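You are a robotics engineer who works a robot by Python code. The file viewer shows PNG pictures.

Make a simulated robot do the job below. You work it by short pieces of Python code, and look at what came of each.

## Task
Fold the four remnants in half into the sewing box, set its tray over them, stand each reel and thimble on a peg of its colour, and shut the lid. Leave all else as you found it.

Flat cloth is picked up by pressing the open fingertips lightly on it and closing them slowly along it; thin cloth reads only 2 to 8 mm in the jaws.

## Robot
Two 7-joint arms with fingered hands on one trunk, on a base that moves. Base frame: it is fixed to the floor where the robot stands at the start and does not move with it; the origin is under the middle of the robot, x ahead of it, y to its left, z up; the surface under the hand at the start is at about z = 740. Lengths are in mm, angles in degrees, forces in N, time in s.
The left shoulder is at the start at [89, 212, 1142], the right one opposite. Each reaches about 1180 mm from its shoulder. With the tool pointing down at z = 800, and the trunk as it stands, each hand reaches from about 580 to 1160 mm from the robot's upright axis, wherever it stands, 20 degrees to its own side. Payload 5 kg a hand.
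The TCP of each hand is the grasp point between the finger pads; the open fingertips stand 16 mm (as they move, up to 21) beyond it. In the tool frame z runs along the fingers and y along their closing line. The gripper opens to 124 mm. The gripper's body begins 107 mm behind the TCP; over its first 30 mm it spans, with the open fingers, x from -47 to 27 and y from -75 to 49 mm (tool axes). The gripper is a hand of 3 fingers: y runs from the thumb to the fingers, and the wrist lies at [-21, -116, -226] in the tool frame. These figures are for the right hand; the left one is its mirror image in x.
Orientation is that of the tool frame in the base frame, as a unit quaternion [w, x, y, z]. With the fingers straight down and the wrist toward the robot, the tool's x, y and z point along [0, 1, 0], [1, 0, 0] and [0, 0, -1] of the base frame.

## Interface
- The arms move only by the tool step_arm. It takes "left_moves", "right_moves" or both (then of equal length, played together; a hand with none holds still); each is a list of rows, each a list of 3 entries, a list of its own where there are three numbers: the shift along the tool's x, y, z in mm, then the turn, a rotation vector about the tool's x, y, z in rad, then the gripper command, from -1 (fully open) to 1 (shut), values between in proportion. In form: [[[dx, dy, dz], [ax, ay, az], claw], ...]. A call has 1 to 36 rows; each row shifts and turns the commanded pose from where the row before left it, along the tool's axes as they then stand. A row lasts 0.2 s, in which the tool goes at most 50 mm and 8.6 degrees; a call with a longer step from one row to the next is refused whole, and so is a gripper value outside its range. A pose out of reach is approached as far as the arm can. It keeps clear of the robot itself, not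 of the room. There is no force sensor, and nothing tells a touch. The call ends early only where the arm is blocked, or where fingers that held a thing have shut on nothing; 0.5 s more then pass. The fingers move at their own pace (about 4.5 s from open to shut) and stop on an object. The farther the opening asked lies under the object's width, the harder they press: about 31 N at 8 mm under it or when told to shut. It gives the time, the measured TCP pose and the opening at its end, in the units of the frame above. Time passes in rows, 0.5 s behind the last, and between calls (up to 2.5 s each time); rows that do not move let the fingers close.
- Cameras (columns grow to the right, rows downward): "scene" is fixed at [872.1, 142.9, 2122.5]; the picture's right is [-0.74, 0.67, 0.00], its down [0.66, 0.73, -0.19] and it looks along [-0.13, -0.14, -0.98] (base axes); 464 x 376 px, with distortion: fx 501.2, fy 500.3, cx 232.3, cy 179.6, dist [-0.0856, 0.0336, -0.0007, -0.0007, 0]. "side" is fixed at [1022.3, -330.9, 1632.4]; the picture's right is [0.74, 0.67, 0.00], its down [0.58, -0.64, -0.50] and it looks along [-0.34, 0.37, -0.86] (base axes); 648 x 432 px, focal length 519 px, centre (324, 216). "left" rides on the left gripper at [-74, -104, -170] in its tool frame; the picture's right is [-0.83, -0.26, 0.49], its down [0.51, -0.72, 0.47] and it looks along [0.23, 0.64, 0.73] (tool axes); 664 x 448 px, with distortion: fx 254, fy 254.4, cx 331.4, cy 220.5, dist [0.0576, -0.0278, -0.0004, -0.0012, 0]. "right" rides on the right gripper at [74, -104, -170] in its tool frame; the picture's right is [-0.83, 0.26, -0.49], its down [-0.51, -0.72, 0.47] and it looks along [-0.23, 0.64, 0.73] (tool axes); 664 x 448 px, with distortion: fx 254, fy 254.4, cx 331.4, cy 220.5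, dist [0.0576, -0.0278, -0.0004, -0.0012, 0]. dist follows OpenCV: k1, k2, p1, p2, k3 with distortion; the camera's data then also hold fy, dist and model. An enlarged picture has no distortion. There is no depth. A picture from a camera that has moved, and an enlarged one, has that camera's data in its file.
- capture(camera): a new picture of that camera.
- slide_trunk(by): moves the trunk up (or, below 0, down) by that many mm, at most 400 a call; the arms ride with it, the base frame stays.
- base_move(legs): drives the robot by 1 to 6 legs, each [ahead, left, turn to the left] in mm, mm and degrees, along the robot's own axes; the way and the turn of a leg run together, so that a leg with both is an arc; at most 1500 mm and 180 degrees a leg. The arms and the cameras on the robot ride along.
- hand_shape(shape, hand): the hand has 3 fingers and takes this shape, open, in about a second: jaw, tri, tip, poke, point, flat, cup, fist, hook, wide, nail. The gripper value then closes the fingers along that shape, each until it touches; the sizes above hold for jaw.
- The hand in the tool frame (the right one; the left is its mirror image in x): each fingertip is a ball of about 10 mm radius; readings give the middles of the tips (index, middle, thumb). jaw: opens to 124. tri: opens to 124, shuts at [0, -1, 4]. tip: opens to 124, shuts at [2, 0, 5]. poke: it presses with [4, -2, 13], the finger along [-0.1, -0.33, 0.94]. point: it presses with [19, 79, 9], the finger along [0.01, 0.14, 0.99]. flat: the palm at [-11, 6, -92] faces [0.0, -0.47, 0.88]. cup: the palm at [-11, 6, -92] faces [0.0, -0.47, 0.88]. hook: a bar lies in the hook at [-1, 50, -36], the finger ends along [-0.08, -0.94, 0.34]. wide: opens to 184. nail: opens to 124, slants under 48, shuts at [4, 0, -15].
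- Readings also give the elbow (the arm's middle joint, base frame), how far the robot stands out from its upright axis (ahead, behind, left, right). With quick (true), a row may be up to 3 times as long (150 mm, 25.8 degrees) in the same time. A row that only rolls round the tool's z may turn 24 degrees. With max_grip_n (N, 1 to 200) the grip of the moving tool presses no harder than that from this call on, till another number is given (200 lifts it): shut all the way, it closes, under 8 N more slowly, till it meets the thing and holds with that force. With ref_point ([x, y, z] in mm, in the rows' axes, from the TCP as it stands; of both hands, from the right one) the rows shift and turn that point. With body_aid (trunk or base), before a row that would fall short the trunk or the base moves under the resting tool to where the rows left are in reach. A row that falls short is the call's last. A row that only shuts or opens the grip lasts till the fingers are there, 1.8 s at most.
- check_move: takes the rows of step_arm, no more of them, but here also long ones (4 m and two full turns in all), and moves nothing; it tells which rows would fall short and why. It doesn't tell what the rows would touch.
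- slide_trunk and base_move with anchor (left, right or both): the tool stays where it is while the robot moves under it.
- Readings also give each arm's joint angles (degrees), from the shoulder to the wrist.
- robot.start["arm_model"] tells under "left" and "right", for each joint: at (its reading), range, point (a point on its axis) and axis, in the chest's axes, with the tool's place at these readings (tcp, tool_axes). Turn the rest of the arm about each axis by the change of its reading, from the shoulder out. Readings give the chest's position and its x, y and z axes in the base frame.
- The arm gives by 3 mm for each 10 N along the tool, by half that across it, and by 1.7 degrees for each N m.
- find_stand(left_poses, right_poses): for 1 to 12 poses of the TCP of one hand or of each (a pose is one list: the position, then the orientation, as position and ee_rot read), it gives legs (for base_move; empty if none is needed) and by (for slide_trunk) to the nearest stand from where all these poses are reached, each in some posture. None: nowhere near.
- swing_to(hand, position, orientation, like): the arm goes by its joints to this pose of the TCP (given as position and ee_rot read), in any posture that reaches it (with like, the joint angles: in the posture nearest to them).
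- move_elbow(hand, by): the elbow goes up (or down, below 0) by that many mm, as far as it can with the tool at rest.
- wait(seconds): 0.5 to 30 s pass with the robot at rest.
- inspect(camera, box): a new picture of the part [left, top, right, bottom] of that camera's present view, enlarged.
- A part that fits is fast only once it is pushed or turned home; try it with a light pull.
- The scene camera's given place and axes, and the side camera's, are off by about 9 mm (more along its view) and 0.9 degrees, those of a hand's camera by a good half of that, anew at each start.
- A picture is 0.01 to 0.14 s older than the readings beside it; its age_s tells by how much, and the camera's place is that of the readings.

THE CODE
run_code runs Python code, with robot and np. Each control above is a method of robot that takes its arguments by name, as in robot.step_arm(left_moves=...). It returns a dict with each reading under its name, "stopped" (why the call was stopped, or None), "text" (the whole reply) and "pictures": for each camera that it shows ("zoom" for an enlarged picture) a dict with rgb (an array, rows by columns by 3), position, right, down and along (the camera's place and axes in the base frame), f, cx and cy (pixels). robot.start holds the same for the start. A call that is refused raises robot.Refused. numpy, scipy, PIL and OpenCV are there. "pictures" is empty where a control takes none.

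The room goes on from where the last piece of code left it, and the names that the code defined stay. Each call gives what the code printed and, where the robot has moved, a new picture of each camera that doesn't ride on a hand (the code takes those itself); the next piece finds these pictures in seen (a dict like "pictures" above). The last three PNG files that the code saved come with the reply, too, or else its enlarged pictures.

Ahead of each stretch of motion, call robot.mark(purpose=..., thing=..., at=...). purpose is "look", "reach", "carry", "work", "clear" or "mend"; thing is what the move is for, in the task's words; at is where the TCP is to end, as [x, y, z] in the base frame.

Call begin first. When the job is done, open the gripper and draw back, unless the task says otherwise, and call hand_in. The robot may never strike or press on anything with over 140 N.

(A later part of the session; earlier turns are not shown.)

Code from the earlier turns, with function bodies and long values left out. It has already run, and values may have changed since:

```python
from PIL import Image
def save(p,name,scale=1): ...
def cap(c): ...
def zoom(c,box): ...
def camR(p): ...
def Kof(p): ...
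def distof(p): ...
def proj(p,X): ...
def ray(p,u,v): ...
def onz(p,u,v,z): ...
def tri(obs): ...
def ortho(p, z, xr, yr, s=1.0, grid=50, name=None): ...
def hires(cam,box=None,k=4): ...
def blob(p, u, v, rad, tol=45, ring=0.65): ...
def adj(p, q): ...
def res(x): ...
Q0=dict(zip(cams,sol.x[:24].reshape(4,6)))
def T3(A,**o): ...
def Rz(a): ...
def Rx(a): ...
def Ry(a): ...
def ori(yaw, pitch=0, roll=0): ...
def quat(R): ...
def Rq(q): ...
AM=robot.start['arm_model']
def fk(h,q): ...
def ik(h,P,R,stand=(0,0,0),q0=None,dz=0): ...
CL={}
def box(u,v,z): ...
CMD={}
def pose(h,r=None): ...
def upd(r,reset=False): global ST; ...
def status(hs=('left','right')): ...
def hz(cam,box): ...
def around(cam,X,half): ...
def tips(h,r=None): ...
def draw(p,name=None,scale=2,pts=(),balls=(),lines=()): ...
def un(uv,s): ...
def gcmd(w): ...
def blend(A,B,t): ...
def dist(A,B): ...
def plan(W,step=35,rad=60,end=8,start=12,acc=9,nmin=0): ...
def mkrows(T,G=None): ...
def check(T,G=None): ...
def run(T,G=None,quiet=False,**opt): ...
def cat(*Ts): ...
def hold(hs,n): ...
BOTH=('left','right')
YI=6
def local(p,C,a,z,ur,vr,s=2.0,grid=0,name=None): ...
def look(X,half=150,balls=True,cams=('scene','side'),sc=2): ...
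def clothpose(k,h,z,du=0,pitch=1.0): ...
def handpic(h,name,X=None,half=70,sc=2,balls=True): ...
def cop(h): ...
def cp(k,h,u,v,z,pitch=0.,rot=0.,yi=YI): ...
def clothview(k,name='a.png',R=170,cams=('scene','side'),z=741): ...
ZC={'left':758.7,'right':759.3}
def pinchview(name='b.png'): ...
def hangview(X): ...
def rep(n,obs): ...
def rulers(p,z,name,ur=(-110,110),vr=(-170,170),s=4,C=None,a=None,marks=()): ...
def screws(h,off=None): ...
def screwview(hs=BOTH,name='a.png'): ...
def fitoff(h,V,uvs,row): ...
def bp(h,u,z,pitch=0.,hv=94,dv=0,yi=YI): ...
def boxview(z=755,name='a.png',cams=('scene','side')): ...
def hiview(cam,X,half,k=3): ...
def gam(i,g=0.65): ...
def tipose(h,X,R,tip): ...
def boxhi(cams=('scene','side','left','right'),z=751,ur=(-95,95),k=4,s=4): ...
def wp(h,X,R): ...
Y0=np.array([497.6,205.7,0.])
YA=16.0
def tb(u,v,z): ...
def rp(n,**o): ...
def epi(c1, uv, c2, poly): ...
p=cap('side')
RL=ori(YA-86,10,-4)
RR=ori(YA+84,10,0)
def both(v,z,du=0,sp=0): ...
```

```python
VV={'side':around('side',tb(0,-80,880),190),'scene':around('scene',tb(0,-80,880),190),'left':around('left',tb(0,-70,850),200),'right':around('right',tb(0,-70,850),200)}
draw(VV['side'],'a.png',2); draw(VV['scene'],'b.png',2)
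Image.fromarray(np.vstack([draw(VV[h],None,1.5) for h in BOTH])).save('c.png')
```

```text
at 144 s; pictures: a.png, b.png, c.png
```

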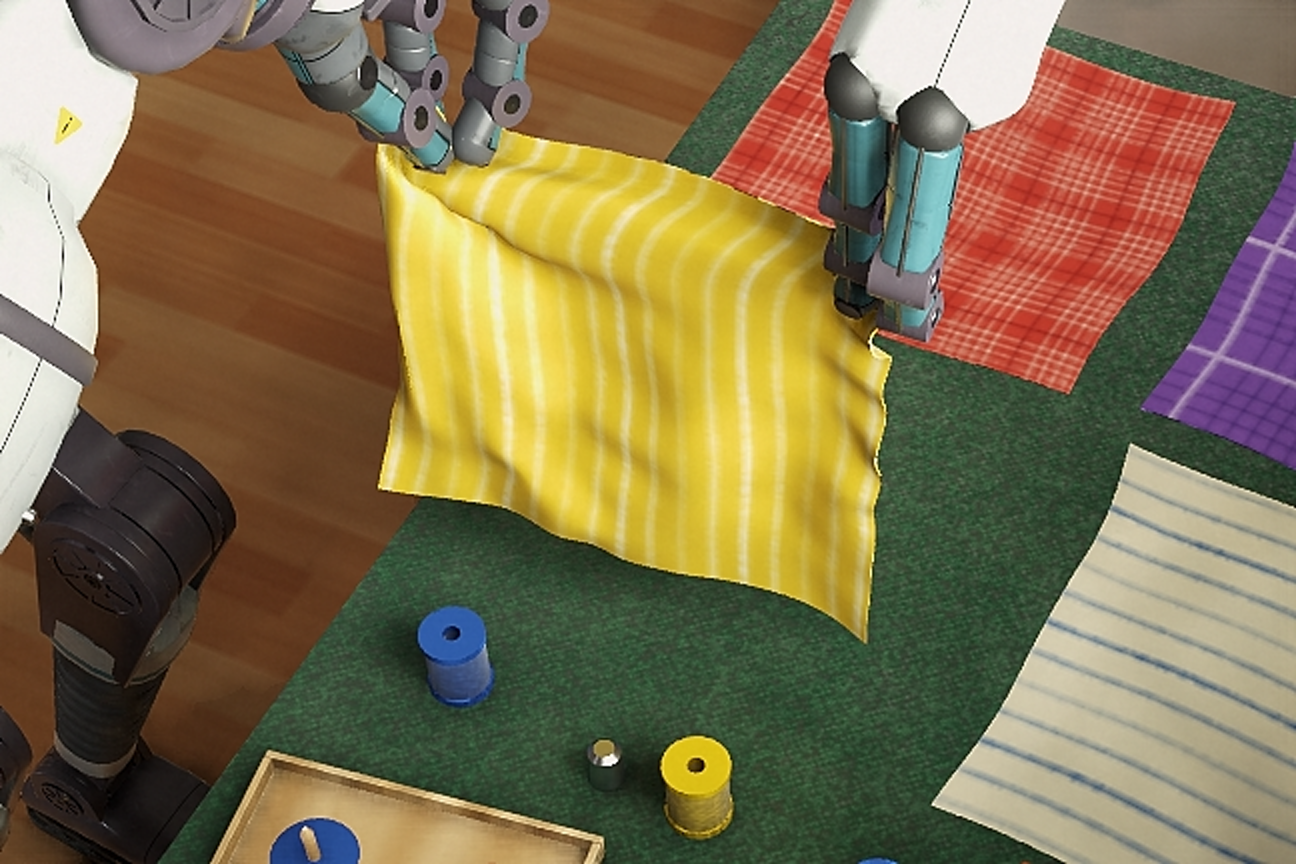

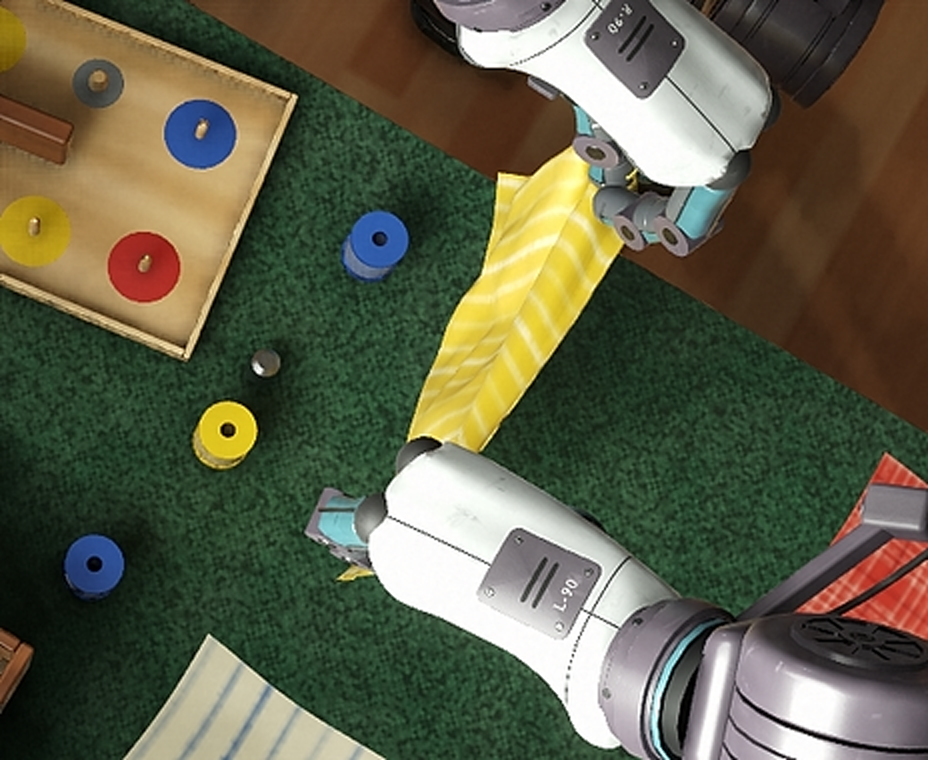

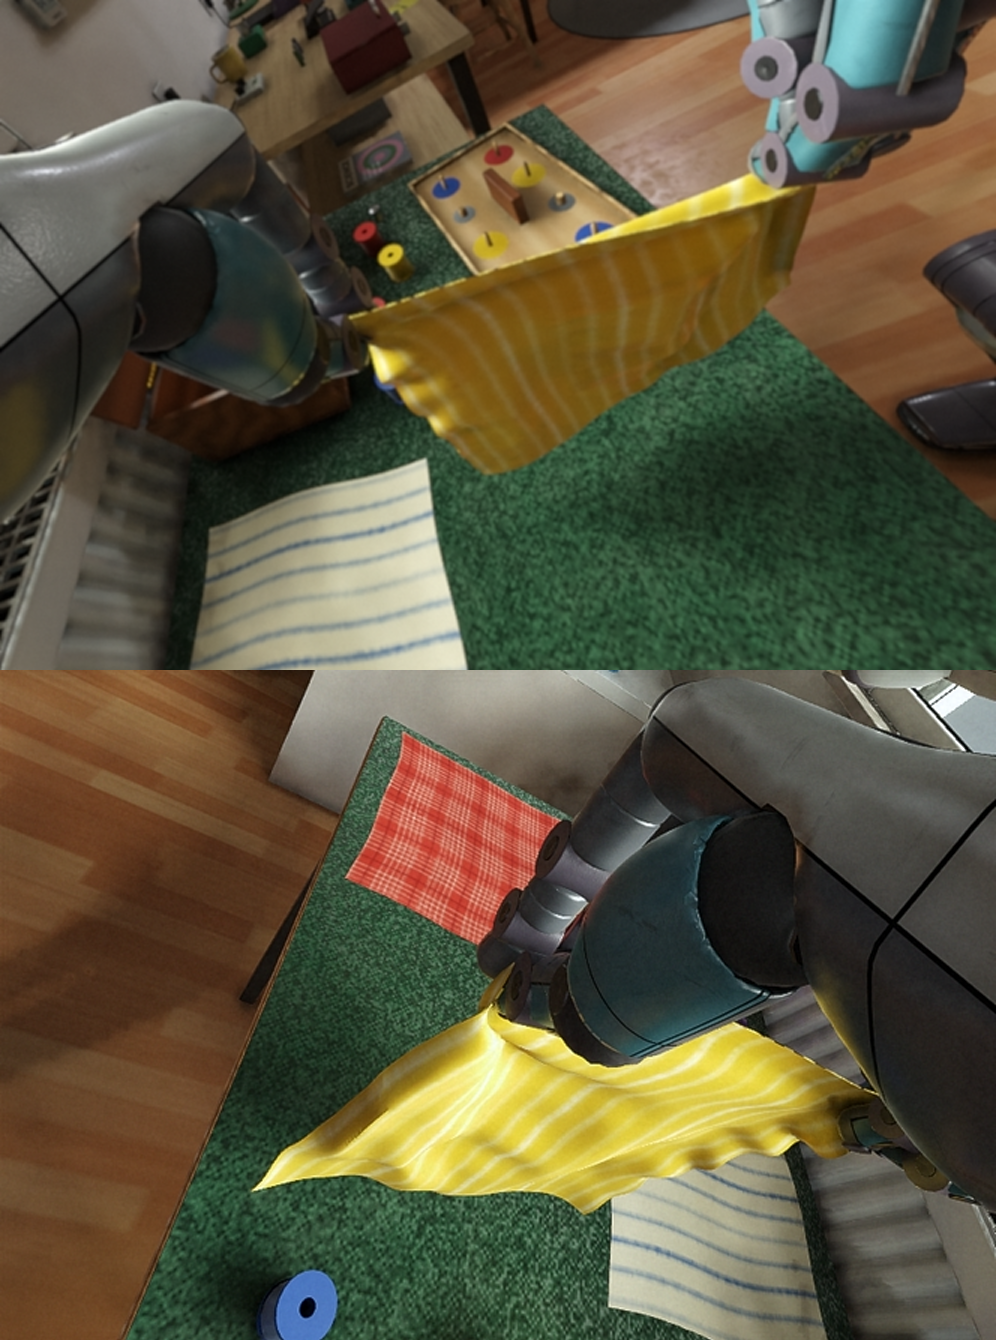

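```python
rp('near',side=un((379,489),2),scene=un((497,173),2),right=un((251,1190-672),1.5))
rp('far',side=un((867,642),2),right=un((585,1214-672),1.5))
W=[both(-108,975),both(-60,925),both(100,778),both(124,766)]
T=plan({h:[w[h] for w in W] for h in BOTH},step=18,rad=25,start=6,acc=4,end=5); check(T);
```

```text
near [-125.05 -116.21  821.84] [4.27 2.42 6.47]
far [108.84 -72.73 789.59] [4.74 4.74]
24 rows: every row is in reach
left fingertips at the last pose, as now bent (base frame): [[560.0, 345.0, 764.0], [583.0, 353.0, 764.0], [568.0, 357.0, 763.0]]
right fingertips at the last pose, as now bent (base frame): [[362.0, 304.0, 764.0], [387.0, 309.0, 764.0], [375.0, 297.0, 763.0]]
at 144 s; pictures: scene, side
```

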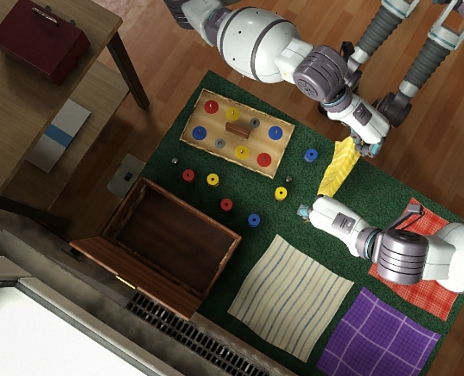

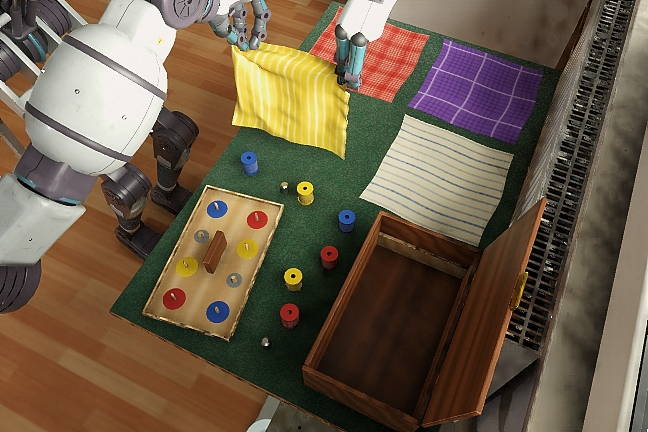

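```python
def two(vl,zl,vr,zr,sp=0): return {'left':wp('left',tb(106.5-sp,vl,zl),RL),'right':wp('right',tb(-97.5+sp,vr,zr),RR)}
W=[two(-94,962,-84,950,0.5),two(-50,915,-56,896,0.7),two(104,780,86,777,0.7),two(128,766,108,766,0.7)]
robot.mark(purpose='mend',thing='yellow remnant',at=W[-1]['left'][0].tolist())
T=plan({h:[w[h] for w in W] for h in BOTH},step=18,rad=22,start=6,acc=4,end=5); run(T)
CL['y']=(tb(0,10,741),16); clothview('y',R=190); hangview(tb(0,10,760)); clothview('y',R=190);
```

```text
t 149.1 stopped None base [-53.1, -36.5, 11.4] chest [16.2, -19.1, 1152.4]
  left [563.8 353.9 766.6] meas-cmd [-1.02 -2.   -1.8 ] rot [-0.26  0.06  0.01] gap 0.0 tips [[-9.5, -0.4, 3.7], [14.4, 6.9, 5.7], [5.5, -6.6, 2.9]] q [95.0, 63.0, -74.0, 97.0, 120.0, -58.0, -63.0]
  right [376.  287.9 767. ] meas-cmd [ 1.02 -0.23 -0.6 ] rot [ 0.17 -0.4  -0.01] gap 0.0 tips [[8.2, 1.3, 4.5], [-17.6, 1.5, 4.5], [-3.9, -8.0, 3.1]] q [84.0, 21.0, -73.0, 119.0, 58.0, -60.0, -1.0]
at 151 s; pictures: scene, side, b.png, c.png, a.png
```

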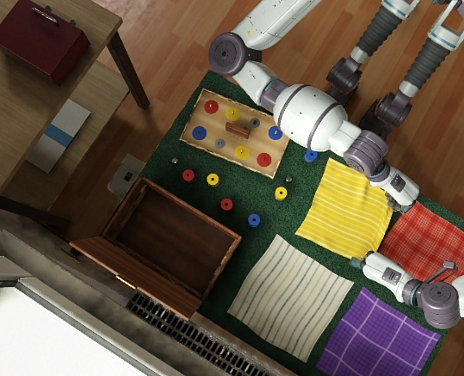

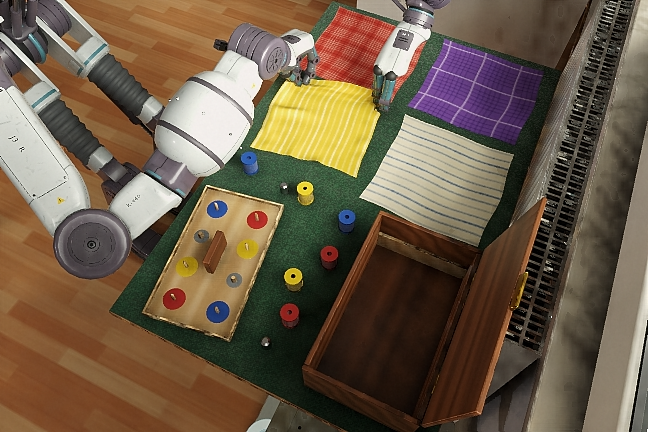

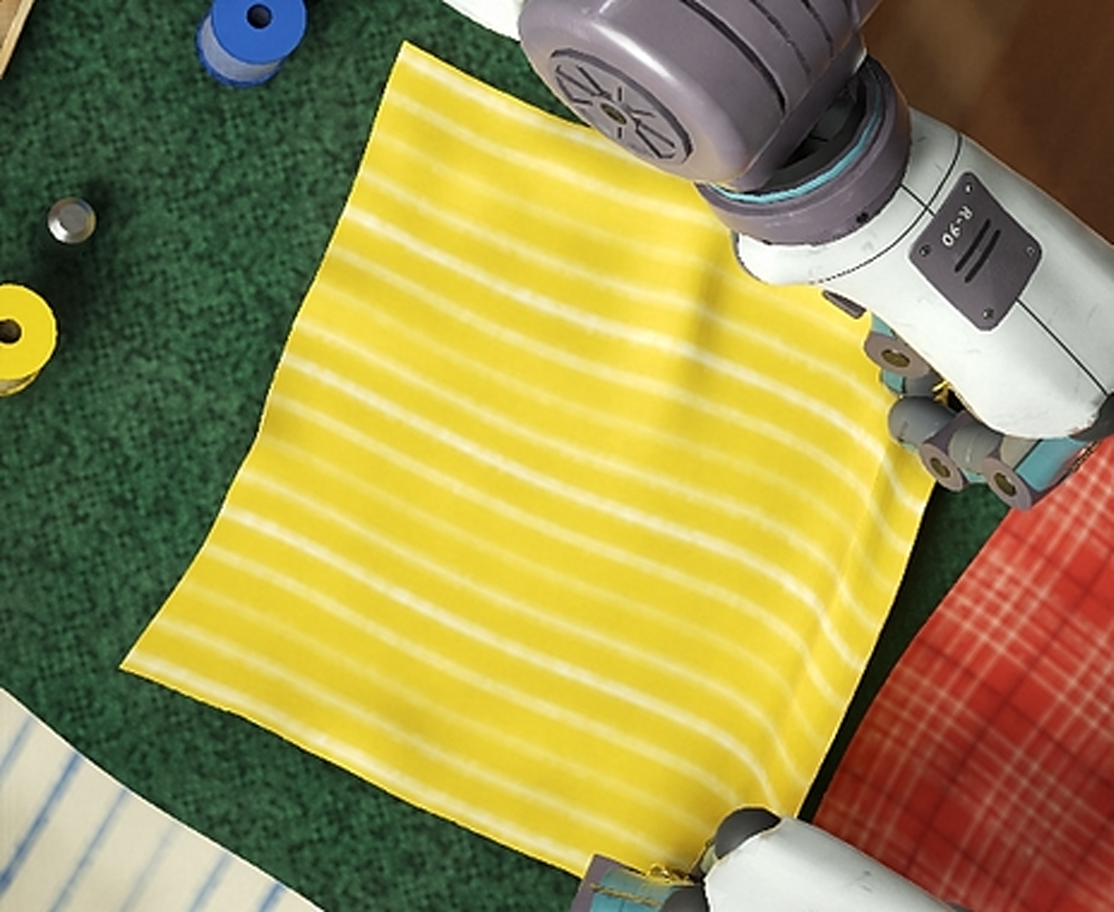

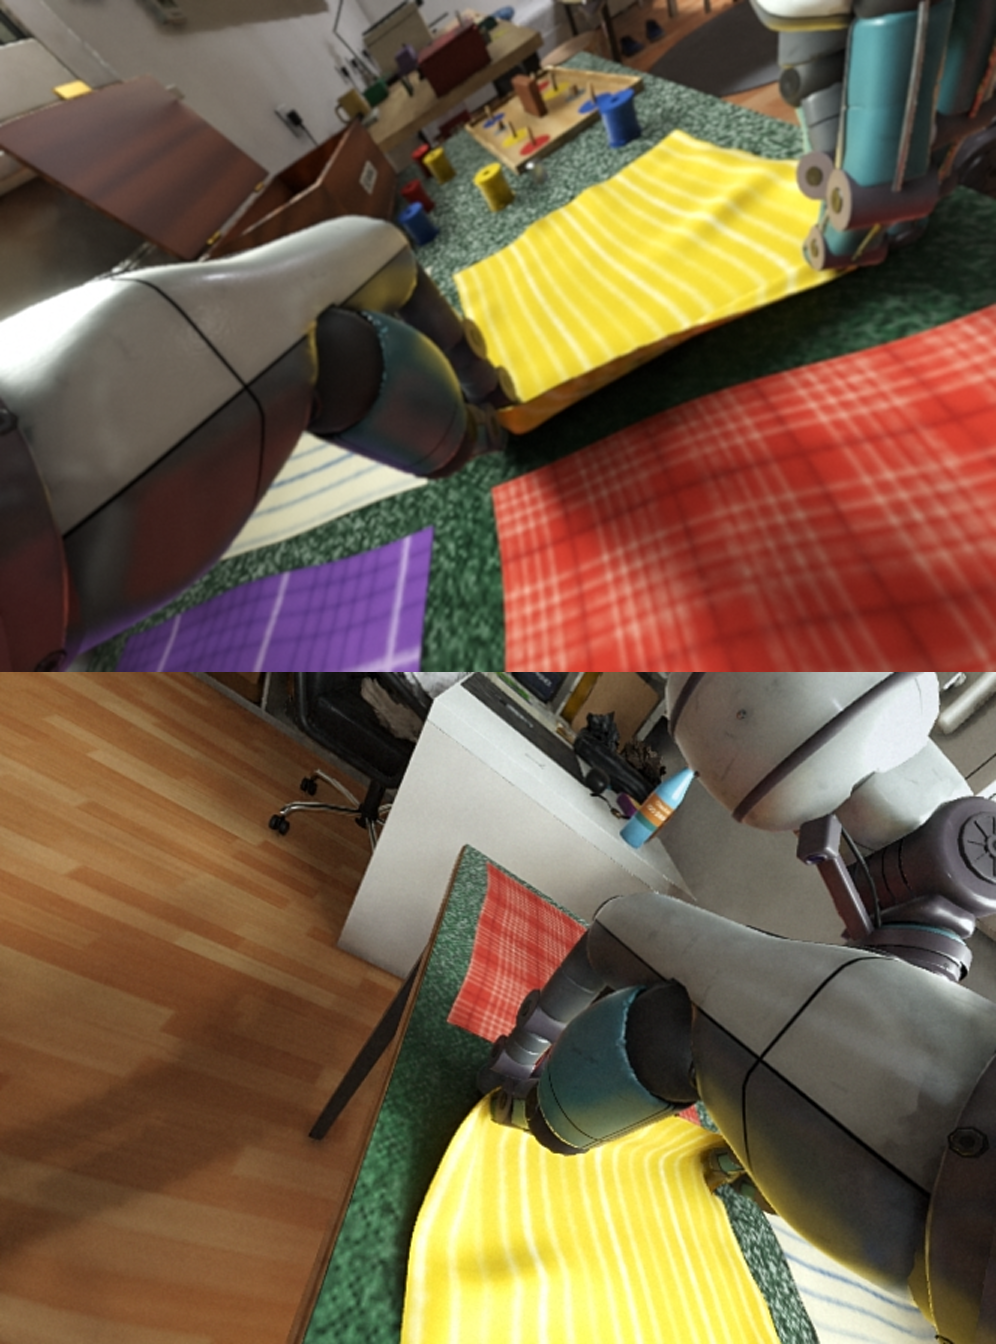

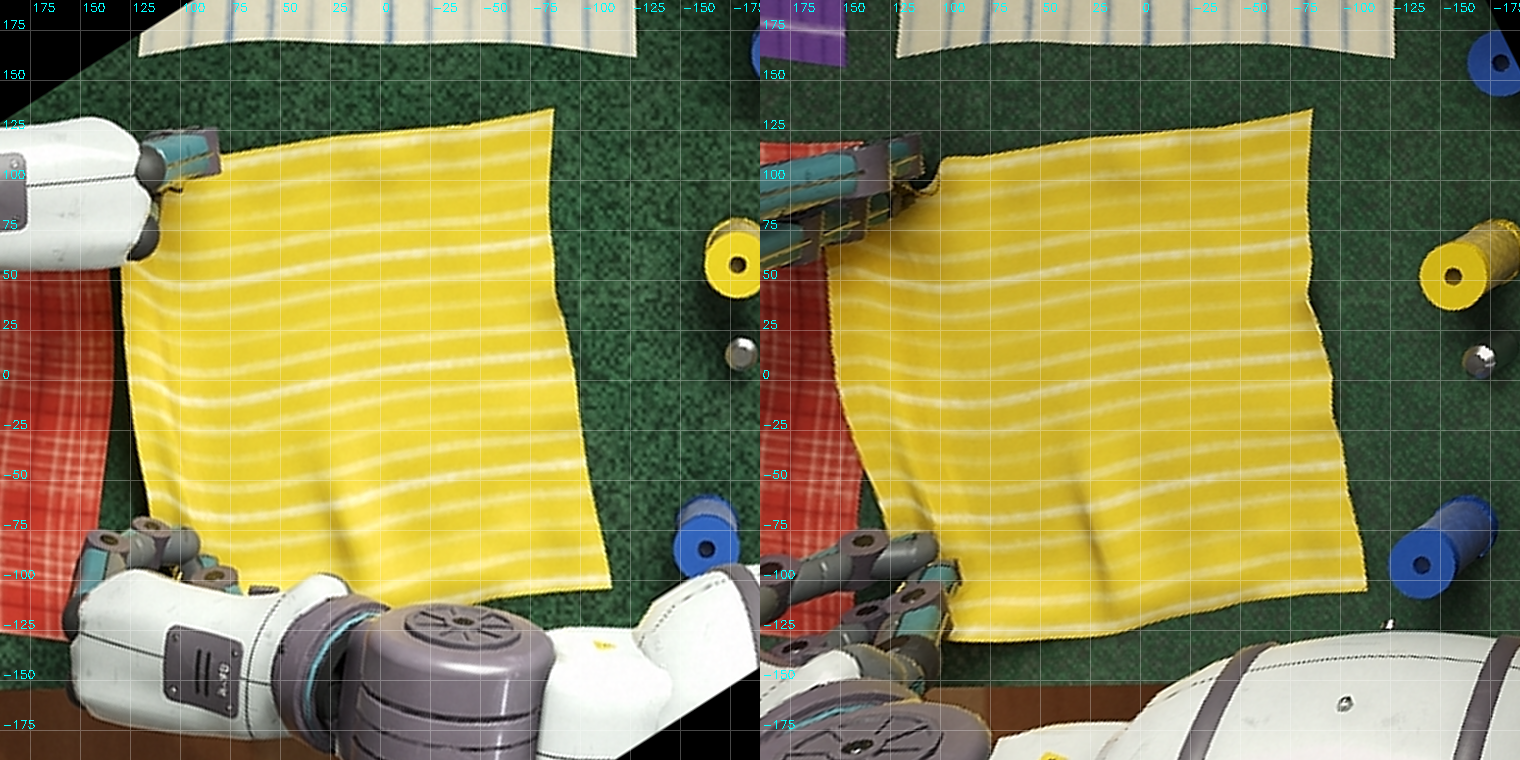

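```python
robot.mark(purpose='clear',thing='yellow remnant',at=two(134,800,114,800)['left'][0].tolist())
W=[two(131,768,111,768,0.7)]
T=plan({h:[w[h] for w in W] for h in BOTH},nmin=8); 
run(T,gcmd(44),quiet=True)
W=[two(137,778,117,778,0.7),two(137,815,112,815,0.7)]
run(plan({h:[w[h] for w in W] for h in BOTH},step=16,start=5,acc=4,rad=10),gcmd(61))
hangview(tb(0,10,760)); clothview('y',R=190);
```

```text
t 154.8 stopped None base [-53.1, -36.5, 11.4] chest [16.7, -18.7, 1151.9]
  left [563.3 364.  815.7] meas-cmd [ 0.96 -0.56 -1.7 ] rot [-0.02 -0.02  0.01] gap 59.0 tips [[-9.8, 39.5, 4.9], [16.3, 39.7, 5.1], [0.5, -41.7, 2.8]] q [99.0, 65.0, -73.0, 98.0, 121.0, -61.0, -61.0]
  right [374.6 291.6 815.9] meas-cmd [ 0.72 -0.38 -0.7 ] rot [ 0.15 -0.16 -0.11] gap 60.3 tips [[8.7, 40.3, 5.5], [-15.8, 40.1, 5.2], [0.1, -41.3, 3.2]] q [88.0, 20.0, -71.0, 120.0, 61.0, -63.0, 2.0]
at 155 s; pictures: scene, side, b.png, c.png, a.png
```

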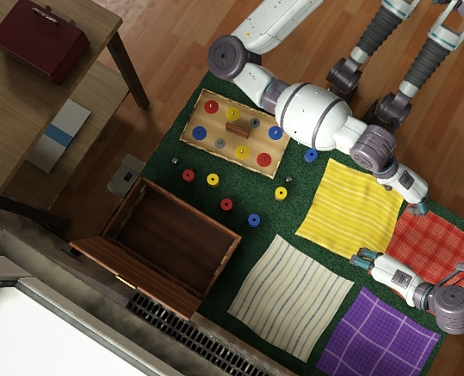

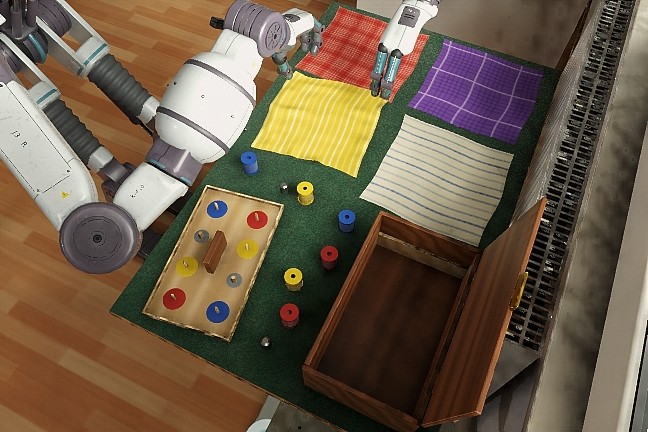

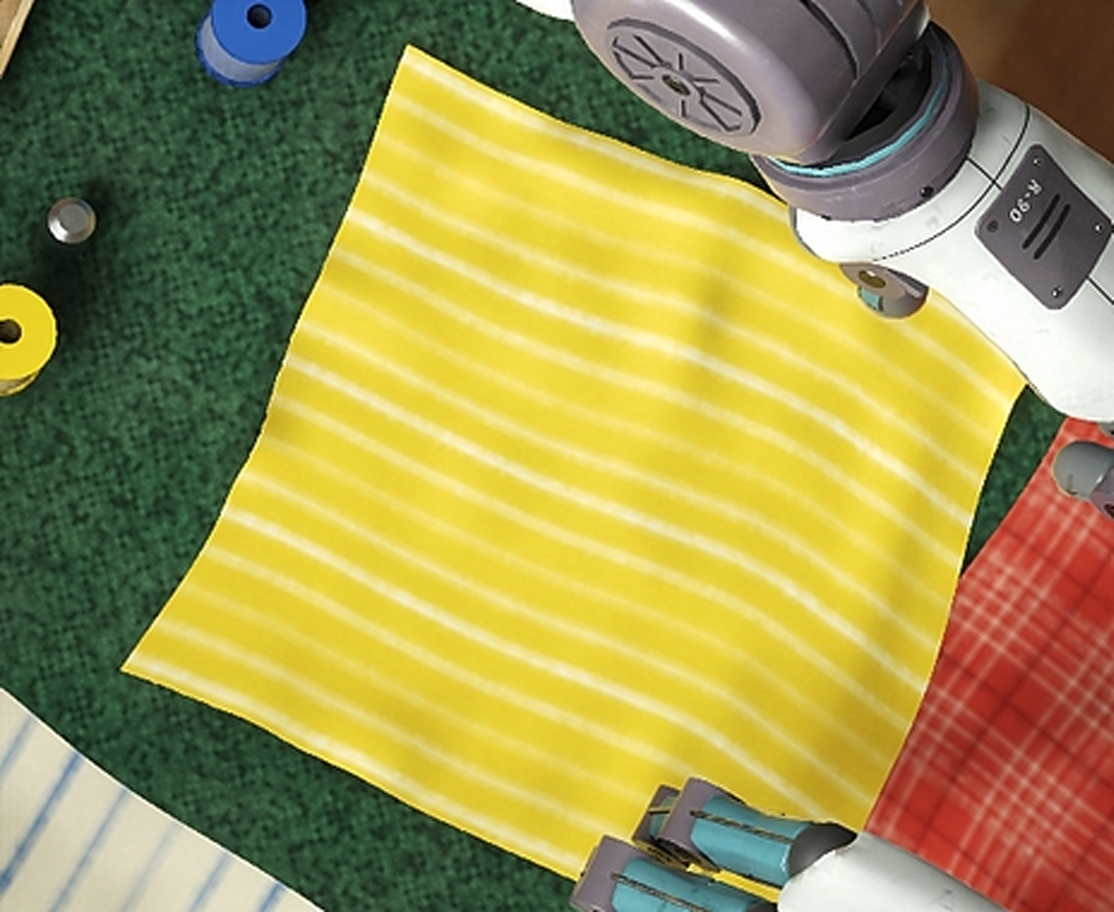

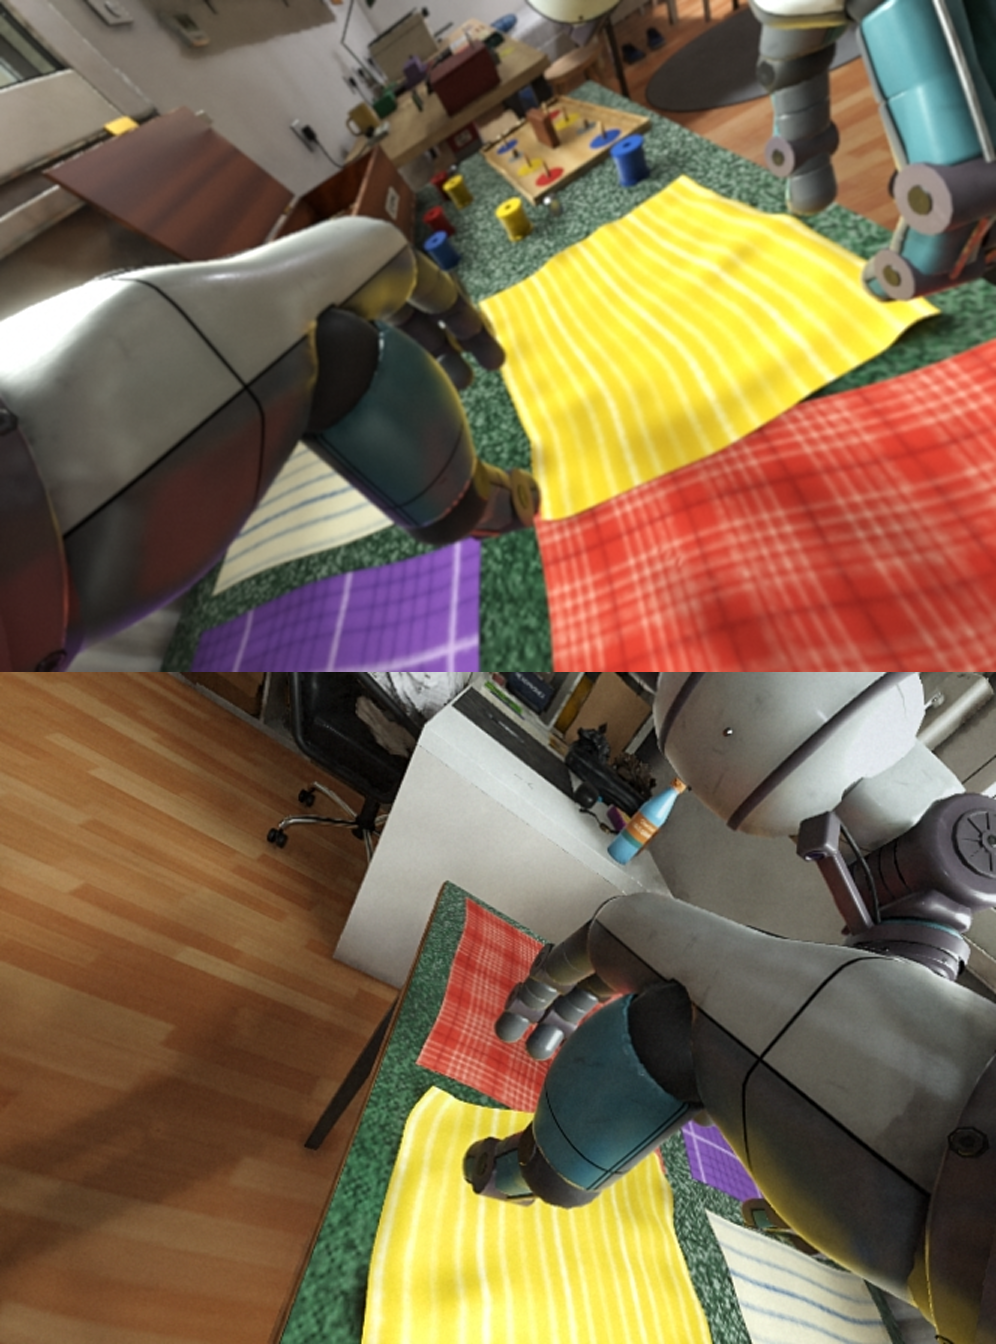

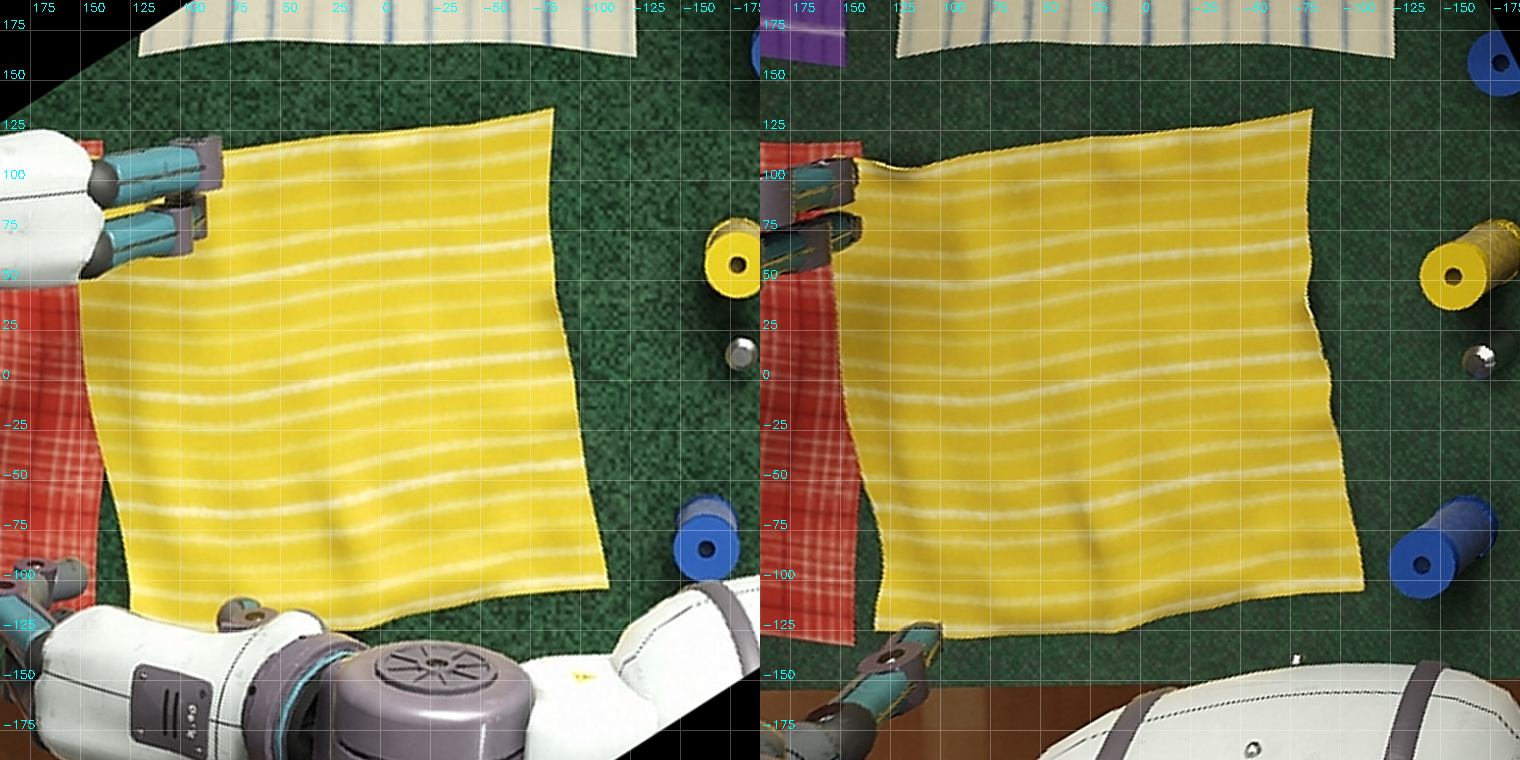

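```python
CL['y']=(tb(4.5,32,740.7),21.7)
HV={'left':86,'right':-92}
def at(k,z,pitch=0.2,u=0): return {h:cp(k,h,u,HV[h],ZC[h]+z,pitch) for h in BOTH}
W=[at('y',60),at('y',3)]
T=plan({h:[w[h] for w in W] for h in BOTH},step=32,rad=35,end=5); r=check(T)
if 'every row' in r['text']:
    robot.mark(purpose='reach',thing='yellow remnant',at=at('y',-3)['left'][0].tolist())
    run(T,gcmd(62),quiet=True)
    run(plan({h:[at('y',-3.2)[h]] for h in BOTH},step=3,start=3,end=2,nmin=3)); cop('left'); cop('right')
    clothview('y'); pinchview()
```

```text
21 rows: every row is in reach
left fingertips at the last pose, as now bent (base frame): [[504.0, 317.0, 755.0], [498.0, 341.0, 755.0], [424.0, 304.0, 756.0]]
right fingertips at the last pose, as now bent (base frame): [[560.0, 183.0, 756.0], [571.0, 162.0, 756.0], [492.0, 139.0, 757.0]]
t 160.5 stopped None base [-53.1, -36.5, 11.4] chest [15.6, -19.5, 1153.3]
  left [463.1 315.1 756.9] meas-cmd [ 0.99 -0.51  1.4 ] rot [-0.19 -0.56 -0.33] gap 60.8 tips [[-9.8, 39.5, 4.9], [16.3, 39.7, 5.1], [0.5, -41.7, 2.8]] q [92.0, 69.0, -81.0, 137.0, 30.0, -74.0, 80.0]
  right [527.8 157.5 759.2] meas-cmd [ 0.48 -0.02  3.1 ] rot [ 0.2  -0.   -0.12] gap 61.4 tips [[8.7, 40.3, 5.5], [-15.8, 40.1, 5.2], [0.1, -41.3, 3.2]] q [79.0, 26.0, -66.0, 124.0, 23.0, -93.0, 59.0]
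left F~ 4.7 turn in tool axes [-0.49 -0.34  0.33] centre of pressure y~ 62
right F~ 10.3 turn in tool axes [-0.09  0.18  0.12] centre of pressure y~ 5
at 160 s; pictures: scene, side, a.png, b.png
```

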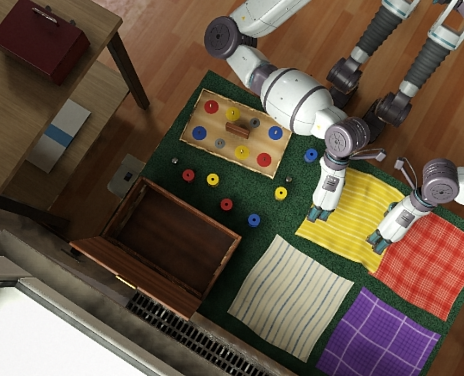

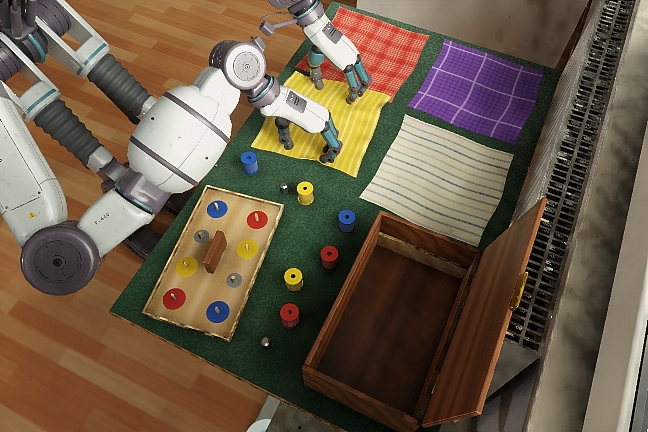

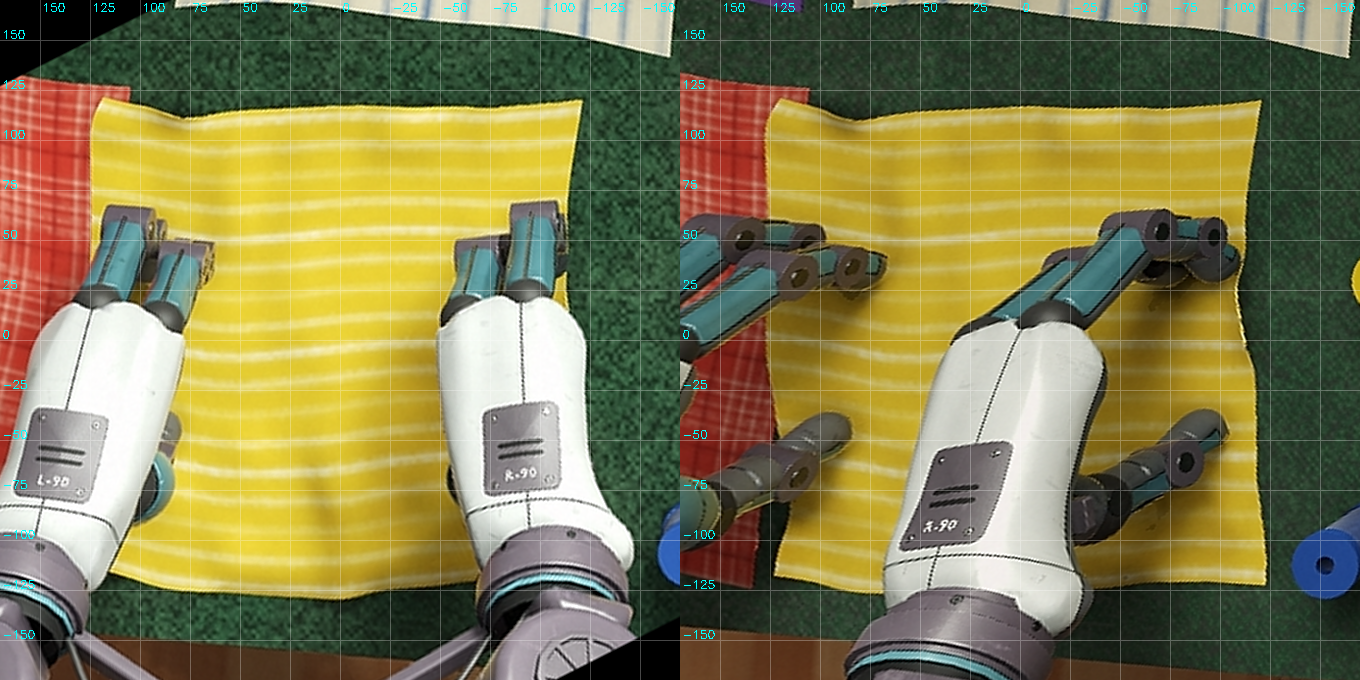

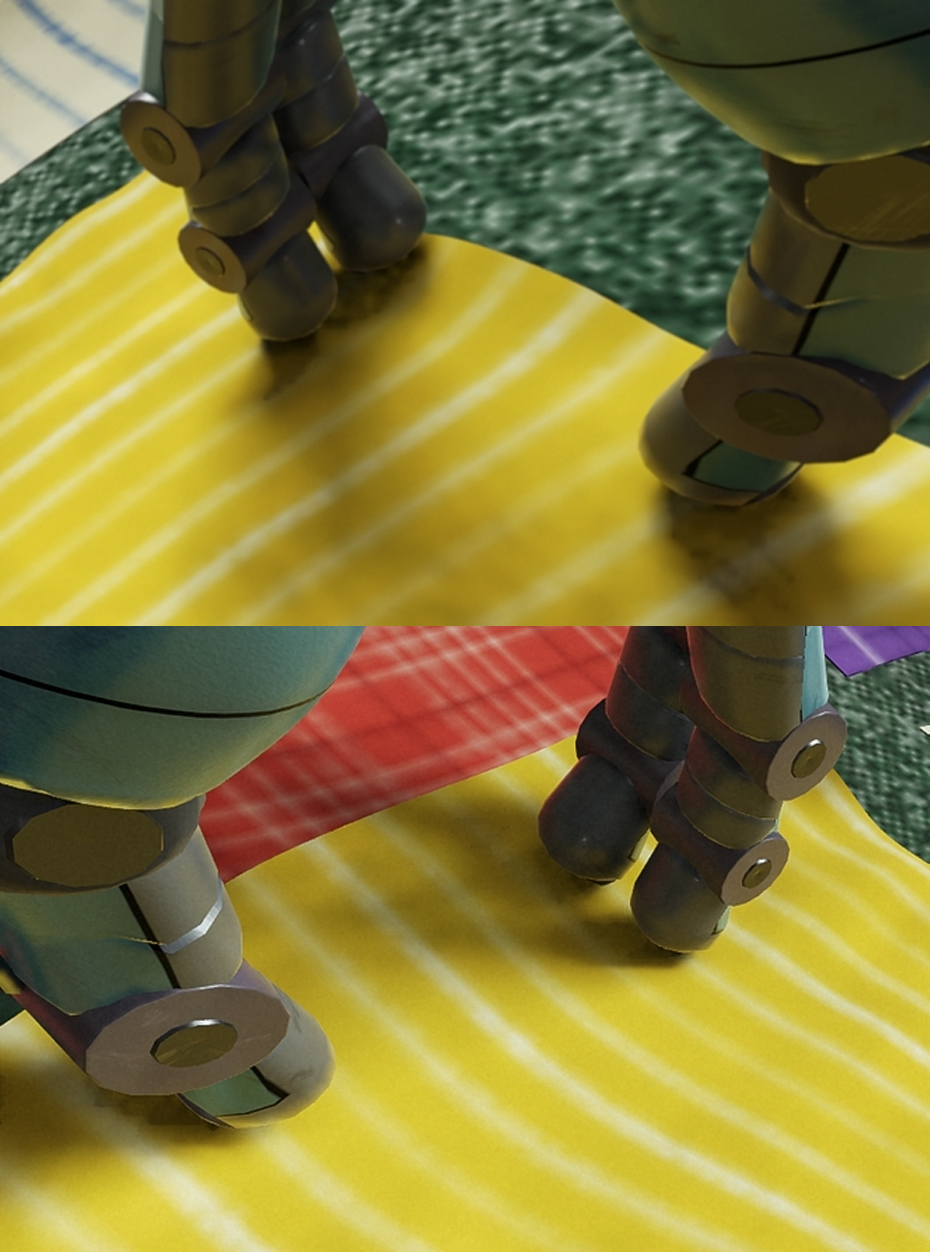

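```python
robot.mark(purpose='work',thing='yellow remnant: pinch the middle line',at=CMD['left'][0].tolist())
T={'left':[cp('y','left',0,HV['left'],ZC['left']-3.4,0.6)],'right':[CMD['right']]}
run(T,quiet=True); cop('left'); cop('right')
run(hold(BOTH,2),1); cop('left'); cop('right')
clothview('y'); pinchview(); draw(around('side',CL['y'][0],130),'c.png',2)
```

```text
left F~ 5.3 turn in tool axes [-0.09 -0.34  0.33] centre of pressure y~ 10
right F~ 10.0 turn in tool axes [-0.09  0.18  0.12] centre of pressure y~ 6
t 164.5 stopped None base [-53.1, -36.5, 11.4] chest [15.7, -19.6, 1153.2]
  left [463.7 314.  758. ] meas-cmd [ 1.59 -1.61  2.7 ] rot [-0.12 -0.32 -0.27] gap 0.0 tips [[-8.0, -2.6, 2.3], [14.8, -3.9, 1.9], [-0.6, -18.0, 3.0]] q [92.0, 69.0, -81.0, 137.0, 30.0, -74.0, 80.0]
  right [527.3 157.7 757.5] meas-cmd [-0.02  0.18  1.4 ] rot [0.16 0.16 0.04] gap 4.4 tips [[8.1, 4.4, 1.5], [-13.9, -6.3, 1.2], [2.4, -8.2, -1.1]] q [79.0, 26.0, -66.0, 124.0, 23.0, -93.0, 59.0]
left F~ 9.0 turn in tool axes [-0.27 -0.2   0.26] centre of pressure y~ 18
right F~ 4.7 turn in tool axes [ 0.06  0.22 -0.04] centre of pressure y~ -8
at 165 s; pictures: scene, side, a.png, b.png, c.png
```

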